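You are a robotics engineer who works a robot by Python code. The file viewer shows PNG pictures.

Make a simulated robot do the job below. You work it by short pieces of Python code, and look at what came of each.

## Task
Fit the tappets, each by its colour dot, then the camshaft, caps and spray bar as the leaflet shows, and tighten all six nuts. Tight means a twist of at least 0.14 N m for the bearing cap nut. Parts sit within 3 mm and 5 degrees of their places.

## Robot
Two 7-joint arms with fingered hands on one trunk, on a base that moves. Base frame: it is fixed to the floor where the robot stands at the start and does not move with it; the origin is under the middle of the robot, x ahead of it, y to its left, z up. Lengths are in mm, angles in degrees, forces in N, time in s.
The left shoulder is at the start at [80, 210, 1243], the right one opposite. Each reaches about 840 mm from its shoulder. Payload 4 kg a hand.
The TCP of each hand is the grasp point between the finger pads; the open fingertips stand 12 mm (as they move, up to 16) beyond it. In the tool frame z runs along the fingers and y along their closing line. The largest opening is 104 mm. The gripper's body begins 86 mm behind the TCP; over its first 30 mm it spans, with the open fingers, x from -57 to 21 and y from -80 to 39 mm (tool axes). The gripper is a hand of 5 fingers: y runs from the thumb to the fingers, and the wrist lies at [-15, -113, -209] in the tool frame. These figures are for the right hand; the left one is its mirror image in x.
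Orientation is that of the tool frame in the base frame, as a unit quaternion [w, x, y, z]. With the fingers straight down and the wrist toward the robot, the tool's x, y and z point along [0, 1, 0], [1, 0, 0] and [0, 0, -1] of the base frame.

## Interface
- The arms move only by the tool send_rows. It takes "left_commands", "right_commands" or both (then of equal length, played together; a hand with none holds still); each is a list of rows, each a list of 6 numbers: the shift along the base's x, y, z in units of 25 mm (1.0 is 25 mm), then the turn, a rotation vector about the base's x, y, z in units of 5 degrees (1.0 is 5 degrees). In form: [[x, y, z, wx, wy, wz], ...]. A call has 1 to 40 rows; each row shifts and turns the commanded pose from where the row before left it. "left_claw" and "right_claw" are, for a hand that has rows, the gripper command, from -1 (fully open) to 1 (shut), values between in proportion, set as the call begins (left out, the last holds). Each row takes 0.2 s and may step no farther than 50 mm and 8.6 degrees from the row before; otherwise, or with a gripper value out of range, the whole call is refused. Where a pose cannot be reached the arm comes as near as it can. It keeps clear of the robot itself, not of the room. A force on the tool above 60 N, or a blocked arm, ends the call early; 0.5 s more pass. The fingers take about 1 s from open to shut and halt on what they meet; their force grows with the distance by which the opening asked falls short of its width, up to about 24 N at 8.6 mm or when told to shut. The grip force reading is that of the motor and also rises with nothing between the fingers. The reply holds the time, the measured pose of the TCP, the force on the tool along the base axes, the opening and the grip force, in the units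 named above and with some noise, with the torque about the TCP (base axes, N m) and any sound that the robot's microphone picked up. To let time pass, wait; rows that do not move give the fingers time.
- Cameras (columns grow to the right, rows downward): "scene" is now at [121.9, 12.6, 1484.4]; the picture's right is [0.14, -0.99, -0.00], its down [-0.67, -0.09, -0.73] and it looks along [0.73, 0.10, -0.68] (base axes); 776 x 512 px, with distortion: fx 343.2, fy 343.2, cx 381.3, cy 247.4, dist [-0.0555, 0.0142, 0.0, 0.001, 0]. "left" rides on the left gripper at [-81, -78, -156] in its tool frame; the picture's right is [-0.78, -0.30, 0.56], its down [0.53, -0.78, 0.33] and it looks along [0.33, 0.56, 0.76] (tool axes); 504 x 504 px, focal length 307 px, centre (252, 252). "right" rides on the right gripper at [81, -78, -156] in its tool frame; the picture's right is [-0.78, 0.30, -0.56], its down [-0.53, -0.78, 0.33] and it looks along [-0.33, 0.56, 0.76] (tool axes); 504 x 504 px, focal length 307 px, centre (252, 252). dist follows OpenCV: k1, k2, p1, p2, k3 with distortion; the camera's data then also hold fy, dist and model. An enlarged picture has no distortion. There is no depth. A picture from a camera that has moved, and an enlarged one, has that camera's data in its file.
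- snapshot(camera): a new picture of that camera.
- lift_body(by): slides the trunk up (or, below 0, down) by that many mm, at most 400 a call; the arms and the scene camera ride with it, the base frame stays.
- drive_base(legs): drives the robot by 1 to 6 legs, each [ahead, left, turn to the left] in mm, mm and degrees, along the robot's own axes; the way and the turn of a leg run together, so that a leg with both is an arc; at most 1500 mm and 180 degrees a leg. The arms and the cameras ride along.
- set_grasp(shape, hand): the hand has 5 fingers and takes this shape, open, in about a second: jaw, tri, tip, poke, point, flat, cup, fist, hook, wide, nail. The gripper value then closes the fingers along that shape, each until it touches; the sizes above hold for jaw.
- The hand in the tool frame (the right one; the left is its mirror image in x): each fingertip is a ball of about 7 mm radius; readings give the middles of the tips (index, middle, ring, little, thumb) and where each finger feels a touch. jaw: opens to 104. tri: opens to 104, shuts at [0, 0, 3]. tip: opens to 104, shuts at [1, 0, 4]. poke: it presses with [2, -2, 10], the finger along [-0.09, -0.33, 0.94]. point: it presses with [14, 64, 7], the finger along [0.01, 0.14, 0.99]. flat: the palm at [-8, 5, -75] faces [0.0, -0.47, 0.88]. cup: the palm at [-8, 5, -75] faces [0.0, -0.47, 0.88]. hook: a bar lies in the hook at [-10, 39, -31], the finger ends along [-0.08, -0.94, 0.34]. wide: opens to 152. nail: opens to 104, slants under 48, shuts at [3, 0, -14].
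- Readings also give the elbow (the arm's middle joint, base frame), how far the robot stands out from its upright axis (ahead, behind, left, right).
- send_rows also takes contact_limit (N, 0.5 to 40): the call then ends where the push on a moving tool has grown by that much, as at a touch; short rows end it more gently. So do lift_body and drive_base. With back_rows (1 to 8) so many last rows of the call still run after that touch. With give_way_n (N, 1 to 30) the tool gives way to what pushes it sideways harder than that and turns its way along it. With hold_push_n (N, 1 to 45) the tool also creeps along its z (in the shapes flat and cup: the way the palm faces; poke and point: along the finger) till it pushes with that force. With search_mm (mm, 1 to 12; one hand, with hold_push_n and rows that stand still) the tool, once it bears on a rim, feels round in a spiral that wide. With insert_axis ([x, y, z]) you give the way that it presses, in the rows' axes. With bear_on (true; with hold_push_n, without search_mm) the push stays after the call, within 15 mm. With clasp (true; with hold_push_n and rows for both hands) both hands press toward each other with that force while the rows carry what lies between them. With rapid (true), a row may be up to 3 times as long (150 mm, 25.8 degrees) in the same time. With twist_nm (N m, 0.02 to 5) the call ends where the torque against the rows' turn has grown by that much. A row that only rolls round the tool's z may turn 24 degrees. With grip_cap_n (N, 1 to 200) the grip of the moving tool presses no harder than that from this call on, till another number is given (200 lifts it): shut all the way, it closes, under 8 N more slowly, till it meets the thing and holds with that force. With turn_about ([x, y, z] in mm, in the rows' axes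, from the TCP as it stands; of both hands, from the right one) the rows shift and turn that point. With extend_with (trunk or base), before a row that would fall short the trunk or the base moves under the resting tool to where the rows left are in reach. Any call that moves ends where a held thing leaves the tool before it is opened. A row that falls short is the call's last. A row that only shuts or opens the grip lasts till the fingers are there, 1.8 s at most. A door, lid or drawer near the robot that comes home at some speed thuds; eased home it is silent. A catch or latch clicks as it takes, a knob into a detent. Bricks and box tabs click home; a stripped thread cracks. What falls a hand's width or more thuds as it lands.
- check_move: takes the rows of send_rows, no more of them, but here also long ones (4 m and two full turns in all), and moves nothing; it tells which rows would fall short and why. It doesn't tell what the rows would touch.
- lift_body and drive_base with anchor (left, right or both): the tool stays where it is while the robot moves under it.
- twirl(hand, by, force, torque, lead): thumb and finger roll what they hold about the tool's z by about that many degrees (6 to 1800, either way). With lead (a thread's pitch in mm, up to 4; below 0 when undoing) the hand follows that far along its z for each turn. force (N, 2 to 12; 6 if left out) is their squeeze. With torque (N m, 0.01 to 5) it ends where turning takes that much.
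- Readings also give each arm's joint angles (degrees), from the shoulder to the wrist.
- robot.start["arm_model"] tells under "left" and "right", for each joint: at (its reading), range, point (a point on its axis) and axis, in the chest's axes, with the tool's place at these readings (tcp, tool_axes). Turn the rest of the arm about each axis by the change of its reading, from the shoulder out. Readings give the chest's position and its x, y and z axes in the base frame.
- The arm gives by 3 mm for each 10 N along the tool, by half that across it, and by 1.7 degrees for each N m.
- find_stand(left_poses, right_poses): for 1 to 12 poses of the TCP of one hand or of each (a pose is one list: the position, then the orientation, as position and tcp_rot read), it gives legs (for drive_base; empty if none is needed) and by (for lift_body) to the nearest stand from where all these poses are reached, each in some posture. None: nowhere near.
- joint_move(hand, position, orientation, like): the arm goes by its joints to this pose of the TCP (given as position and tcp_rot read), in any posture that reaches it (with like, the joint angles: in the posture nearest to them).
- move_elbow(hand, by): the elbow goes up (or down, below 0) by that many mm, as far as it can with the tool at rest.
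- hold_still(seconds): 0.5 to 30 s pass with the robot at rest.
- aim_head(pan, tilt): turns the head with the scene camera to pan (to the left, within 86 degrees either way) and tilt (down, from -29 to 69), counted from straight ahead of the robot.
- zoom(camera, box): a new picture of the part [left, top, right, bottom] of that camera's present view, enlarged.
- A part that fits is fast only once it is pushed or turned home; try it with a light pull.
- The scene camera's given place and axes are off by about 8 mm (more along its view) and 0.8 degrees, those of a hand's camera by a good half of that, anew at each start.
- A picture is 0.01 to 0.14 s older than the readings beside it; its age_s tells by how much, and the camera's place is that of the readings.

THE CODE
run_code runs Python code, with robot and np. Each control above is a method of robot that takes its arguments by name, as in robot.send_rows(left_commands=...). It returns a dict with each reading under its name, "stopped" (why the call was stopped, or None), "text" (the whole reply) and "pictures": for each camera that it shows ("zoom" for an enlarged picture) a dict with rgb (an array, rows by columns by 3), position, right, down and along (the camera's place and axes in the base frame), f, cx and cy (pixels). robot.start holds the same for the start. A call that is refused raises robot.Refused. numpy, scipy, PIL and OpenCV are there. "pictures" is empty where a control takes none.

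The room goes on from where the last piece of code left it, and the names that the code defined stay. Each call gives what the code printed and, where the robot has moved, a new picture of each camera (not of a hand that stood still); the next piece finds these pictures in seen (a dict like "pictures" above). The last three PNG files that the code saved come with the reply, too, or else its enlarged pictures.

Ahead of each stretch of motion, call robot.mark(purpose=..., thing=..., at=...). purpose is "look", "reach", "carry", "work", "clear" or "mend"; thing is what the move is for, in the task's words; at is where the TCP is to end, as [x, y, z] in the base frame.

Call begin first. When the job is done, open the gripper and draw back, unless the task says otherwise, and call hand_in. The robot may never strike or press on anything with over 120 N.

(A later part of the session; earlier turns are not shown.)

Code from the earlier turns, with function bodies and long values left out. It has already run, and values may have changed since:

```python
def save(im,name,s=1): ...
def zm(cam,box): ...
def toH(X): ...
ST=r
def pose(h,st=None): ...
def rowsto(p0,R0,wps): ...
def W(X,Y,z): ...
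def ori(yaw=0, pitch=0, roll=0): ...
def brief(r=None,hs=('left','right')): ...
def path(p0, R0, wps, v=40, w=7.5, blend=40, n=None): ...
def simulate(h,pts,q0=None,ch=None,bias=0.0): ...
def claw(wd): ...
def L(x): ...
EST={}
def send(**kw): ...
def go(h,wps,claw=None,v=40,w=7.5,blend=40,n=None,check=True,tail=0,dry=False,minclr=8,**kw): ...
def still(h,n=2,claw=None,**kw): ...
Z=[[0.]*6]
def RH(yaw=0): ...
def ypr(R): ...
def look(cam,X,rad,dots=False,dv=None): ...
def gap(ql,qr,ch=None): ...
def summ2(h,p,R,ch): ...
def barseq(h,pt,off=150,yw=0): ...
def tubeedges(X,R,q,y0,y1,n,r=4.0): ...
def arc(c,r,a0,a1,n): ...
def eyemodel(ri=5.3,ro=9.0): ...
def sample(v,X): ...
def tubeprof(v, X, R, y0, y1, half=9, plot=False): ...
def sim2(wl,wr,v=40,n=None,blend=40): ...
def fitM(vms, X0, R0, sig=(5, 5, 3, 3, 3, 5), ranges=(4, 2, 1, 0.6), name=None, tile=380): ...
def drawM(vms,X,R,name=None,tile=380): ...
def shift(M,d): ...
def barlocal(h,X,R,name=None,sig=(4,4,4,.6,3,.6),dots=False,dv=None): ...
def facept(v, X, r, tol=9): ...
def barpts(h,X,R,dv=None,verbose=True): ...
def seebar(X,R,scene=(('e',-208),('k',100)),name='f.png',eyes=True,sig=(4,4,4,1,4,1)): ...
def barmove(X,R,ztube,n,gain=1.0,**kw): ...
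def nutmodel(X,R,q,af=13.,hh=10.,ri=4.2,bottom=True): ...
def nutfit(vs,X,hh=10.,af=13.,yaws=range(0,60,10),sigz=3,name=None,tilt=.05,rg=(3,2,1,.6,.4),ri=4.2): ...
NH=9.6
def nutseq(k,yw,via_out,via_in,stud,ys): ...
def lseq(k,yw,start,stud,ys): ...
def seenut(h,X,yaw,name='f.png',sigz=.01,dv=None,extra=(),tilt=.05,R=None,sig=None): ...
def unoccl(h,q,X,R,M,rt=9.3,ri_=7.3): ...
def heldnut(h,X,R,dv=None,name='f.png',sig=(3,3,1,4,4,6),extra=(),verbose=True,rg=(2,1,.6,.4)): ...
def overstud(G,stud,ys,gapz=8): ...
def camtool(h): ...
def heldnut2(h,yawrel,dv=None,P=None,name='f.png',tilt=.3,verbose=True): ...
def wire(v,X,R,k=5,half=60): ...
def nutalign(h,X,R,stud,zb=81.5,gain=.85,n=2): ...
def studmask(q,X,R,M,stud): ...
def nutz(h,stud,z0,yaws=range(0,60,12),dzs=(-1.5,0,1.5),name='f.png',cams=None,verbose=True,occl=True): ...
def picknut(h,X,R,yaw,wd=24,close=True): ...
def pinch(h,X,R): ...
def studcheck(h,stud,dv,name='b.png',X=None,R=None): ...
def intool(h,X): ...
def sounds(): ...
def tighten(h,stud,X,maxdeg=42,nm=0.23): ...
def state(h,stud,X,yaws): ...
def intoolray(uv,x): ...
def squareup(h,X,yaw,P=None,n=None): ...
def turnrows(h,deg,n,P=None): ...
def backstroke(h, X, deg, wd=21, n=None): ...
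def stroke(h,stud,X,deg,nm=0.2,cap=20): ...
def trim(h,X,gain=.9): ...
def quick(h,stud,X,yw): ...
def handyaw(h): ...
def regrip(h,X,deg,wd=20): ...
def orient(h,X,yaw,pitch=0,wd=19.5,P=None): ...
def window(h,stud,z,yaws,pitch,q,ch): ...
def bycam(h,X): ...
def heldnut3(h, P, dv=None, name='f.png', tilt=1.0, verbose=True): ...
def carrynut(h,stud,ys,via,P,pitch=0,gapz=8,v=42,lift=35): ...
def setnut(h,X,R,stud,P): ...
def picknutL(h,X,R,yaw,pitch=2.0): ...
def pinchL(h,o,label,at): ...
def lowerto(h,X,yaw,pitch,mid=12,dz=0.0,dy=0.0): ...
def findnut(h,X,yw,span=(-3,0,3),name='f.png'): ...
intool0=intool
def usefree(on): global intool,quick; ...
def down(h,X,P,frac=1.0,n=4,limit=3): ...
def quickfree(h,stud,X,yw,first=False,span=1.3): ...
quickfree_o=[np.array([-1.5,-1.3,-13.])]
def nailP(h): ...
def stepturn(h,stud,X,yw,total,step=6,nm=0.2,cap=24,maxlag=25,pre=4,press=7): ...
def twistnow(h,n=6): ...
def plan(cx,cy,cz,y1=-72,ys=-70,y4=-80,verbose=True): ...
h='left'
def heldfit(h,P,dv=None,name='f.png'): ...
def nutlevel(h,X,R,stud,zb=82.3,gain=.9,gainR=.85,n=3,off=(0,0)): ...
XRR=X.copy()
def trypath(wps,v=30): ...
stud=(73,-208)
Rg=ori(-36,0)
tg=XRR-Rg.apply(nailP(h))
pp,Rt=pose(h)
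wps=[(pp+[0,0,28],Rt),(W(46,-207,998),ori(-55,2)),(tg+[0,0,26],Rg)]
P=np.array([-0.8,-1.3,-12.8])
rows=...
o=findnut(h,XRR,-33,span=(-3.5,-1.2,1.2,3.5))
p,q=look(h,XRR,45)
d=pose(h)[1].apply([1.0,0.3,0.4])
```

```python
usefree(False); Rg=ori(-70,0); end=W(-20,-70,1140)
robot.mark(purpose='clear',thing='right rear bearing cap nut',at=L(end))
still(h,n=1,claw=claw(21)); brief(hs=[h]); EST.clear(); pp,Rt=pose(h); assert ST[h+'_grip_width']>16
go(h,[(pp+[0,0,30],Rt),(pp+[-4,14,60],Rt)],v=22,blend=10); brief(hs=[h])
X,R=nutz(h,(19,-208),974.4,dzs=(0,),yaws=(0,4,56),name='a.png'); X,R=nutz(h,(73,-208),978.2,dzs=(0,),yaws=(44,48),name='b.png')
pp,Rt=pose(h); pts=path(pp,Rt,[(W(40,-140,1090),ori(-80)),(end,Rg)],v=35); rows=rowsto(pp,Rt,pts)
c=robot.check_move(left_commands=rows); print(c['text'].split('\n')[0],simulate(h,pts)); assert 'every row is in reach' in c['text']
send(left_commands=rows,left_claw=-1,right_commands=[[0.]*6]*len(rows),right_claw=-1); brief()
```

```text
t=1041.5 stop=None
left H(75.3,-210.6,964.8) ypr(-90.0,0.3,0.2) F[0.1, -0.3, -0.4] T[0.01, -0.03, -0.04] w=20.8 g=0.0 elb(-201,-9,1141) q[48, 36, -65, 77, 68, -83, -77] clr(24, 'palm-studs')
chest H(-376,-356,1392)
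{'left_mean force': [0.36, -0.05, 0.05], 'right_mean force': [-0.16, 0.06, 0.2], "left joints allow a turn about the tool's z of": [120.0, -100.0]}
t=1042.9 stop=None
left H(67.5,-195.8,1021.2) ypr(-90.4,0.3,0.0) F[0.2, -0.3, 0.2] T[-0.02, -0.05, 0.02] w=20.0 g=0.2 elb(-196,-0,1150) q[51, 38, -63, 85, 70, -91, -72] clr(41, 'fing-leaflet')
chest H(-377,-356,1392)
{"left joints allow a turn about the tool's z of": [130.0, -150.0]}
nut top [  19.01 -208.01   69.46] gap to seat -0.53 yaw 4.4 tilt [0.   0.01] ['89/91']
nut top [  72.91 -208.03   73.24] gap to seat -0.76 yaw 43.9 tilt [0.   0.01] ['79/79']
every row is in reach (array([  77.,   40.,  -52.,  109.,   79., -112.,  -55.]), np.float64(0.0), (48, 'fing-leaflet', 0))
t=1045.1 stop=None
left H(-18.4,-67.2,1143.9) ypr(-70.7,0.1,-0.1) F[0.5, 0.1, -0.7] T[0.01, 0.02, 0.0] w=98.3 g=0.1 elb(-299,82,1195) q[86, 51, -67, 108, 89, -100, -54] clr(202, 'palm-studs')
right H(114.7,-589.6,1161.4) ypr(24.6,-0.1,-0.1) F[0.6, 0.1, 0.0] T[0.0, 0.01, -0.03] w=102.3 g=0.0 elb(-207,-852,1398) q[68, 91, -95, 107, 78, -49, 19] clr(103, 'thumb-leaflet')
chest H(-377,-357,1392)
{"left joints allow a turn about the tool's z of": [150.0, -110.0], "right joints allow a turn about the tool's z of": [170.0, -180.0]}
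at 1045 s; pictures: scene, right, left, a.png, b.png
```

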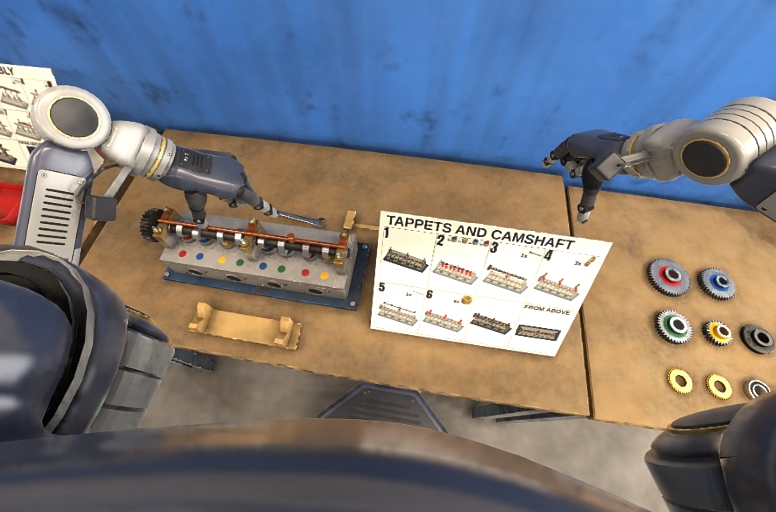

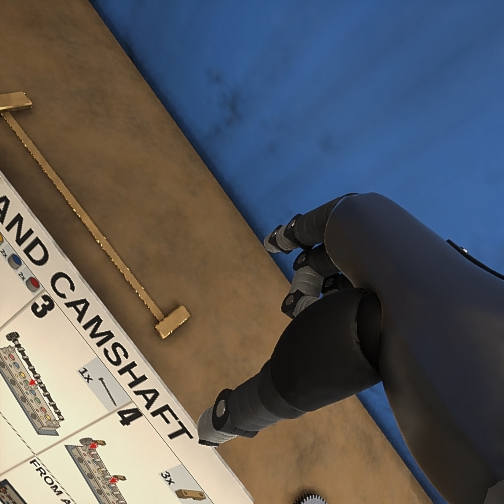

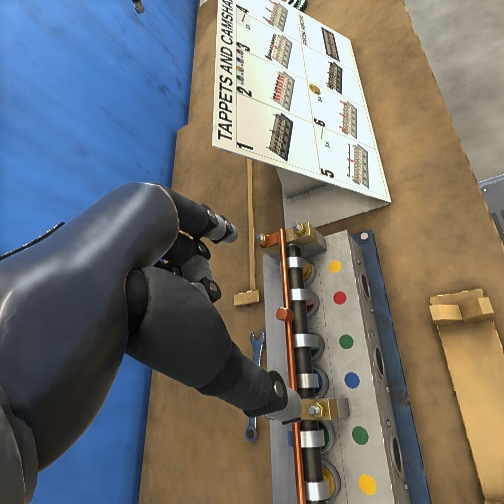

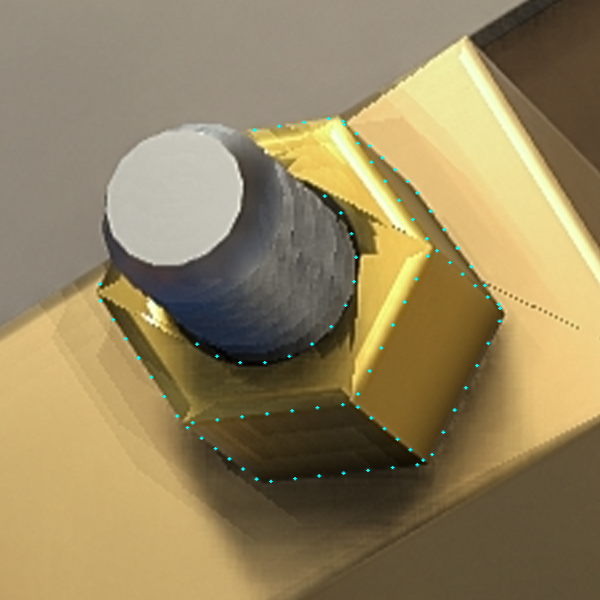

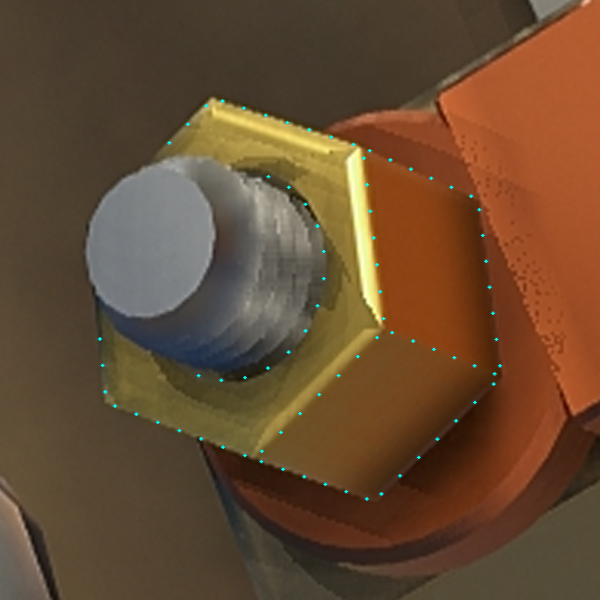

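```python
a=zm('scene',[130,165,380,330])['rgb']; b=zm('scene',[365,200,615,365])['rgb']
save(np.concatenate([a,b],1),'a.png',1.1)
ims=[]
for st,z_,yw_ in (((19,208),974.5,0),((73,208),978,40.5),((19,0),974.4,43.9),((73,0),978,21.1),((19,-208),974.4,4.4),((73,-208),978.2,43.9)):
    try:
        v=look('scene',W(*st,z_-4),20,dots=True); Xn=W(*st,z_); Rn=RH(yw_)
        for rr in ((2,1.2,.8),(.8,.5)):
            vms=[(*v,studmask(v[1],Xn,Rn,nutmodel(Xn,Rn,v[1],13,NH),st))]; Xn,Rn,e=fitM(vms,Xn,Rn,sig=(1.5,1.5,.3,.1,.1,6),ranges=rr)
        print(st,toH(Xn).round(1),'flats',round(ypr(Rn)[0]%60,1),'expected',yw_,e); ims.append(drawM(vms,Xn,Rn,tile=260))
    except Exception as ex: print(st,ex)
save(np.concatenate(ims,1),'b.png')
c=zm('left',[200,210,400,410])['rgb']; d=zm('left',[240,344,400,504])['rgb']; save(np.concatenate([c,d],1),'f.png',1.4)
```

```text
(19, 208) [ 18.8 207.7  69.4] flats 60.0 expected 0 ['90/92']
(73, 208) [ 73.  207.8  73. ] flats 39.7 expected 40.5 ['93/93']
(19, 0) [18.9 -0.2 69.4] flats 43.9 expected 43.9 ['92/92']
(73, 0) [73. -0. 73.] flats 20.5 expected 21.1 ['89/92']
(19, -208) [  18.9 -208.    69.4] flats 5.2 expected 4.4 ['92/92']
(73, -208) [  72.9 -208.    73.2] flats 44.2 expected 43.9 ['94/94']
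at 1045 s; pictures: a.png, b.png, f.png
```

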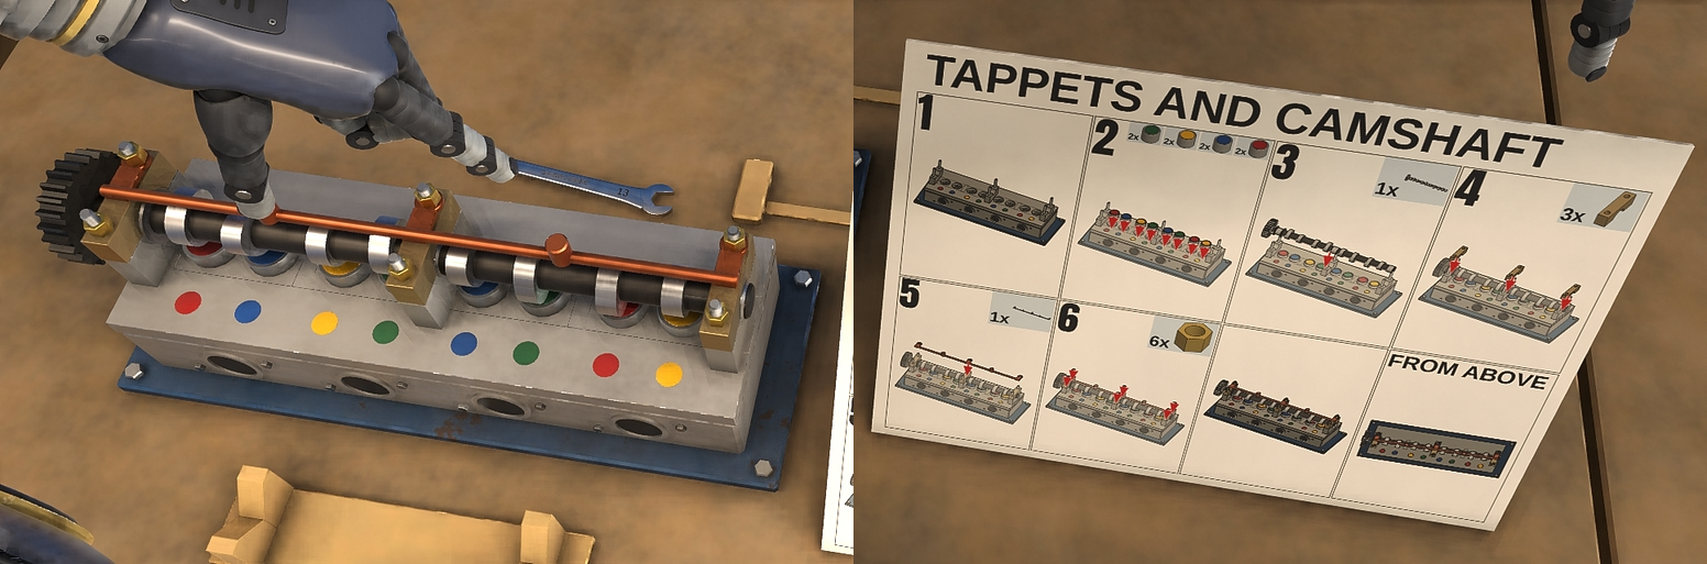

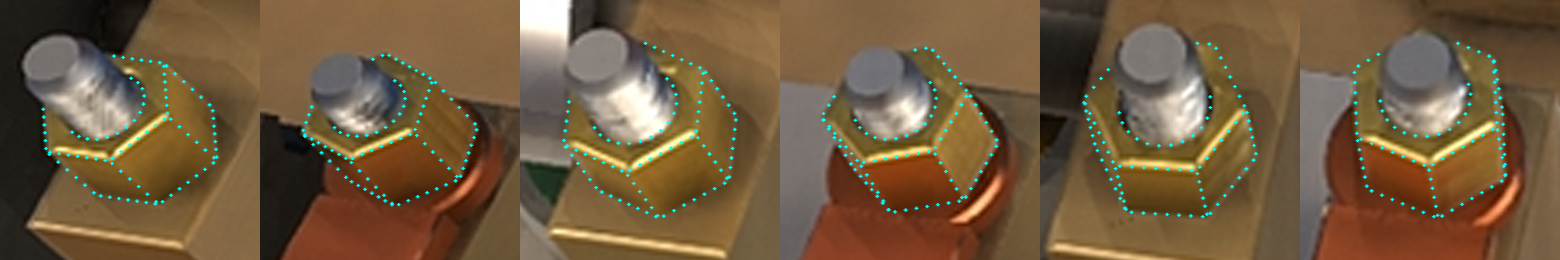

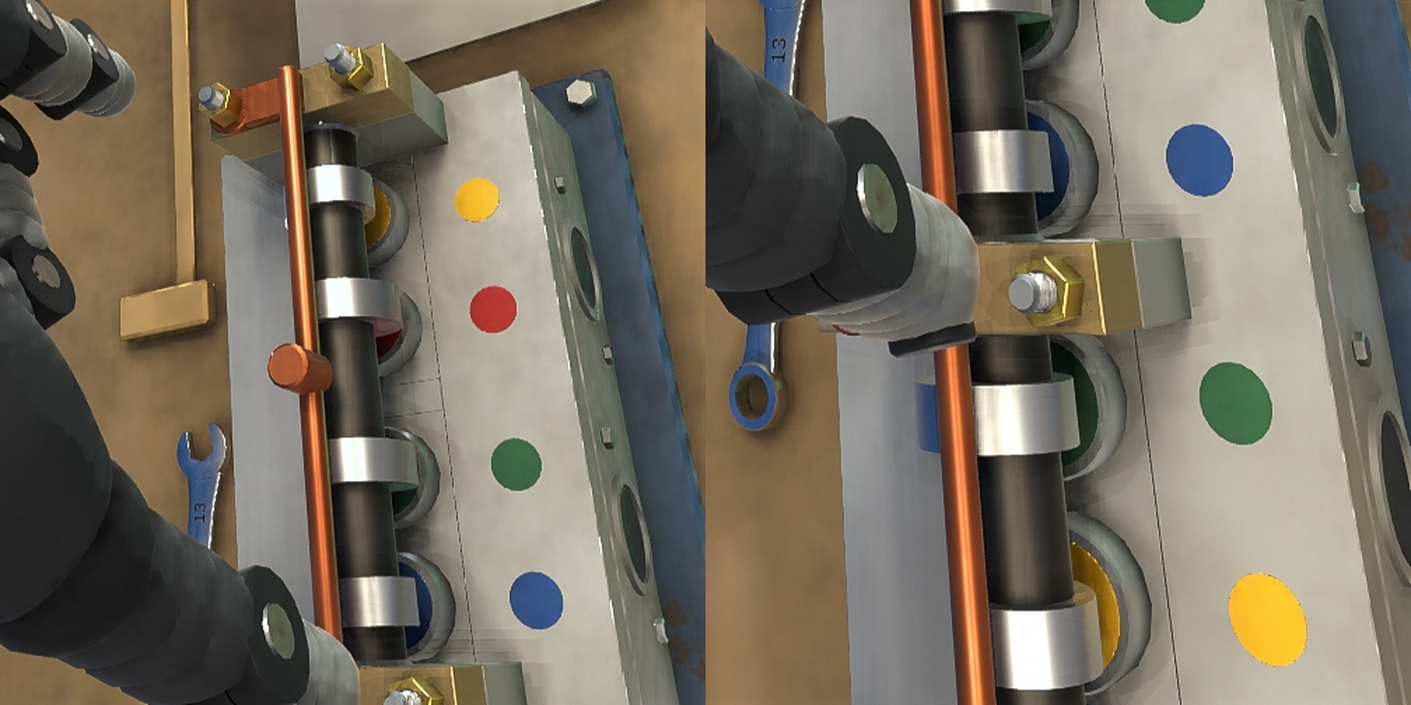

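Request:
hand_in()

```text
Handed in.
```

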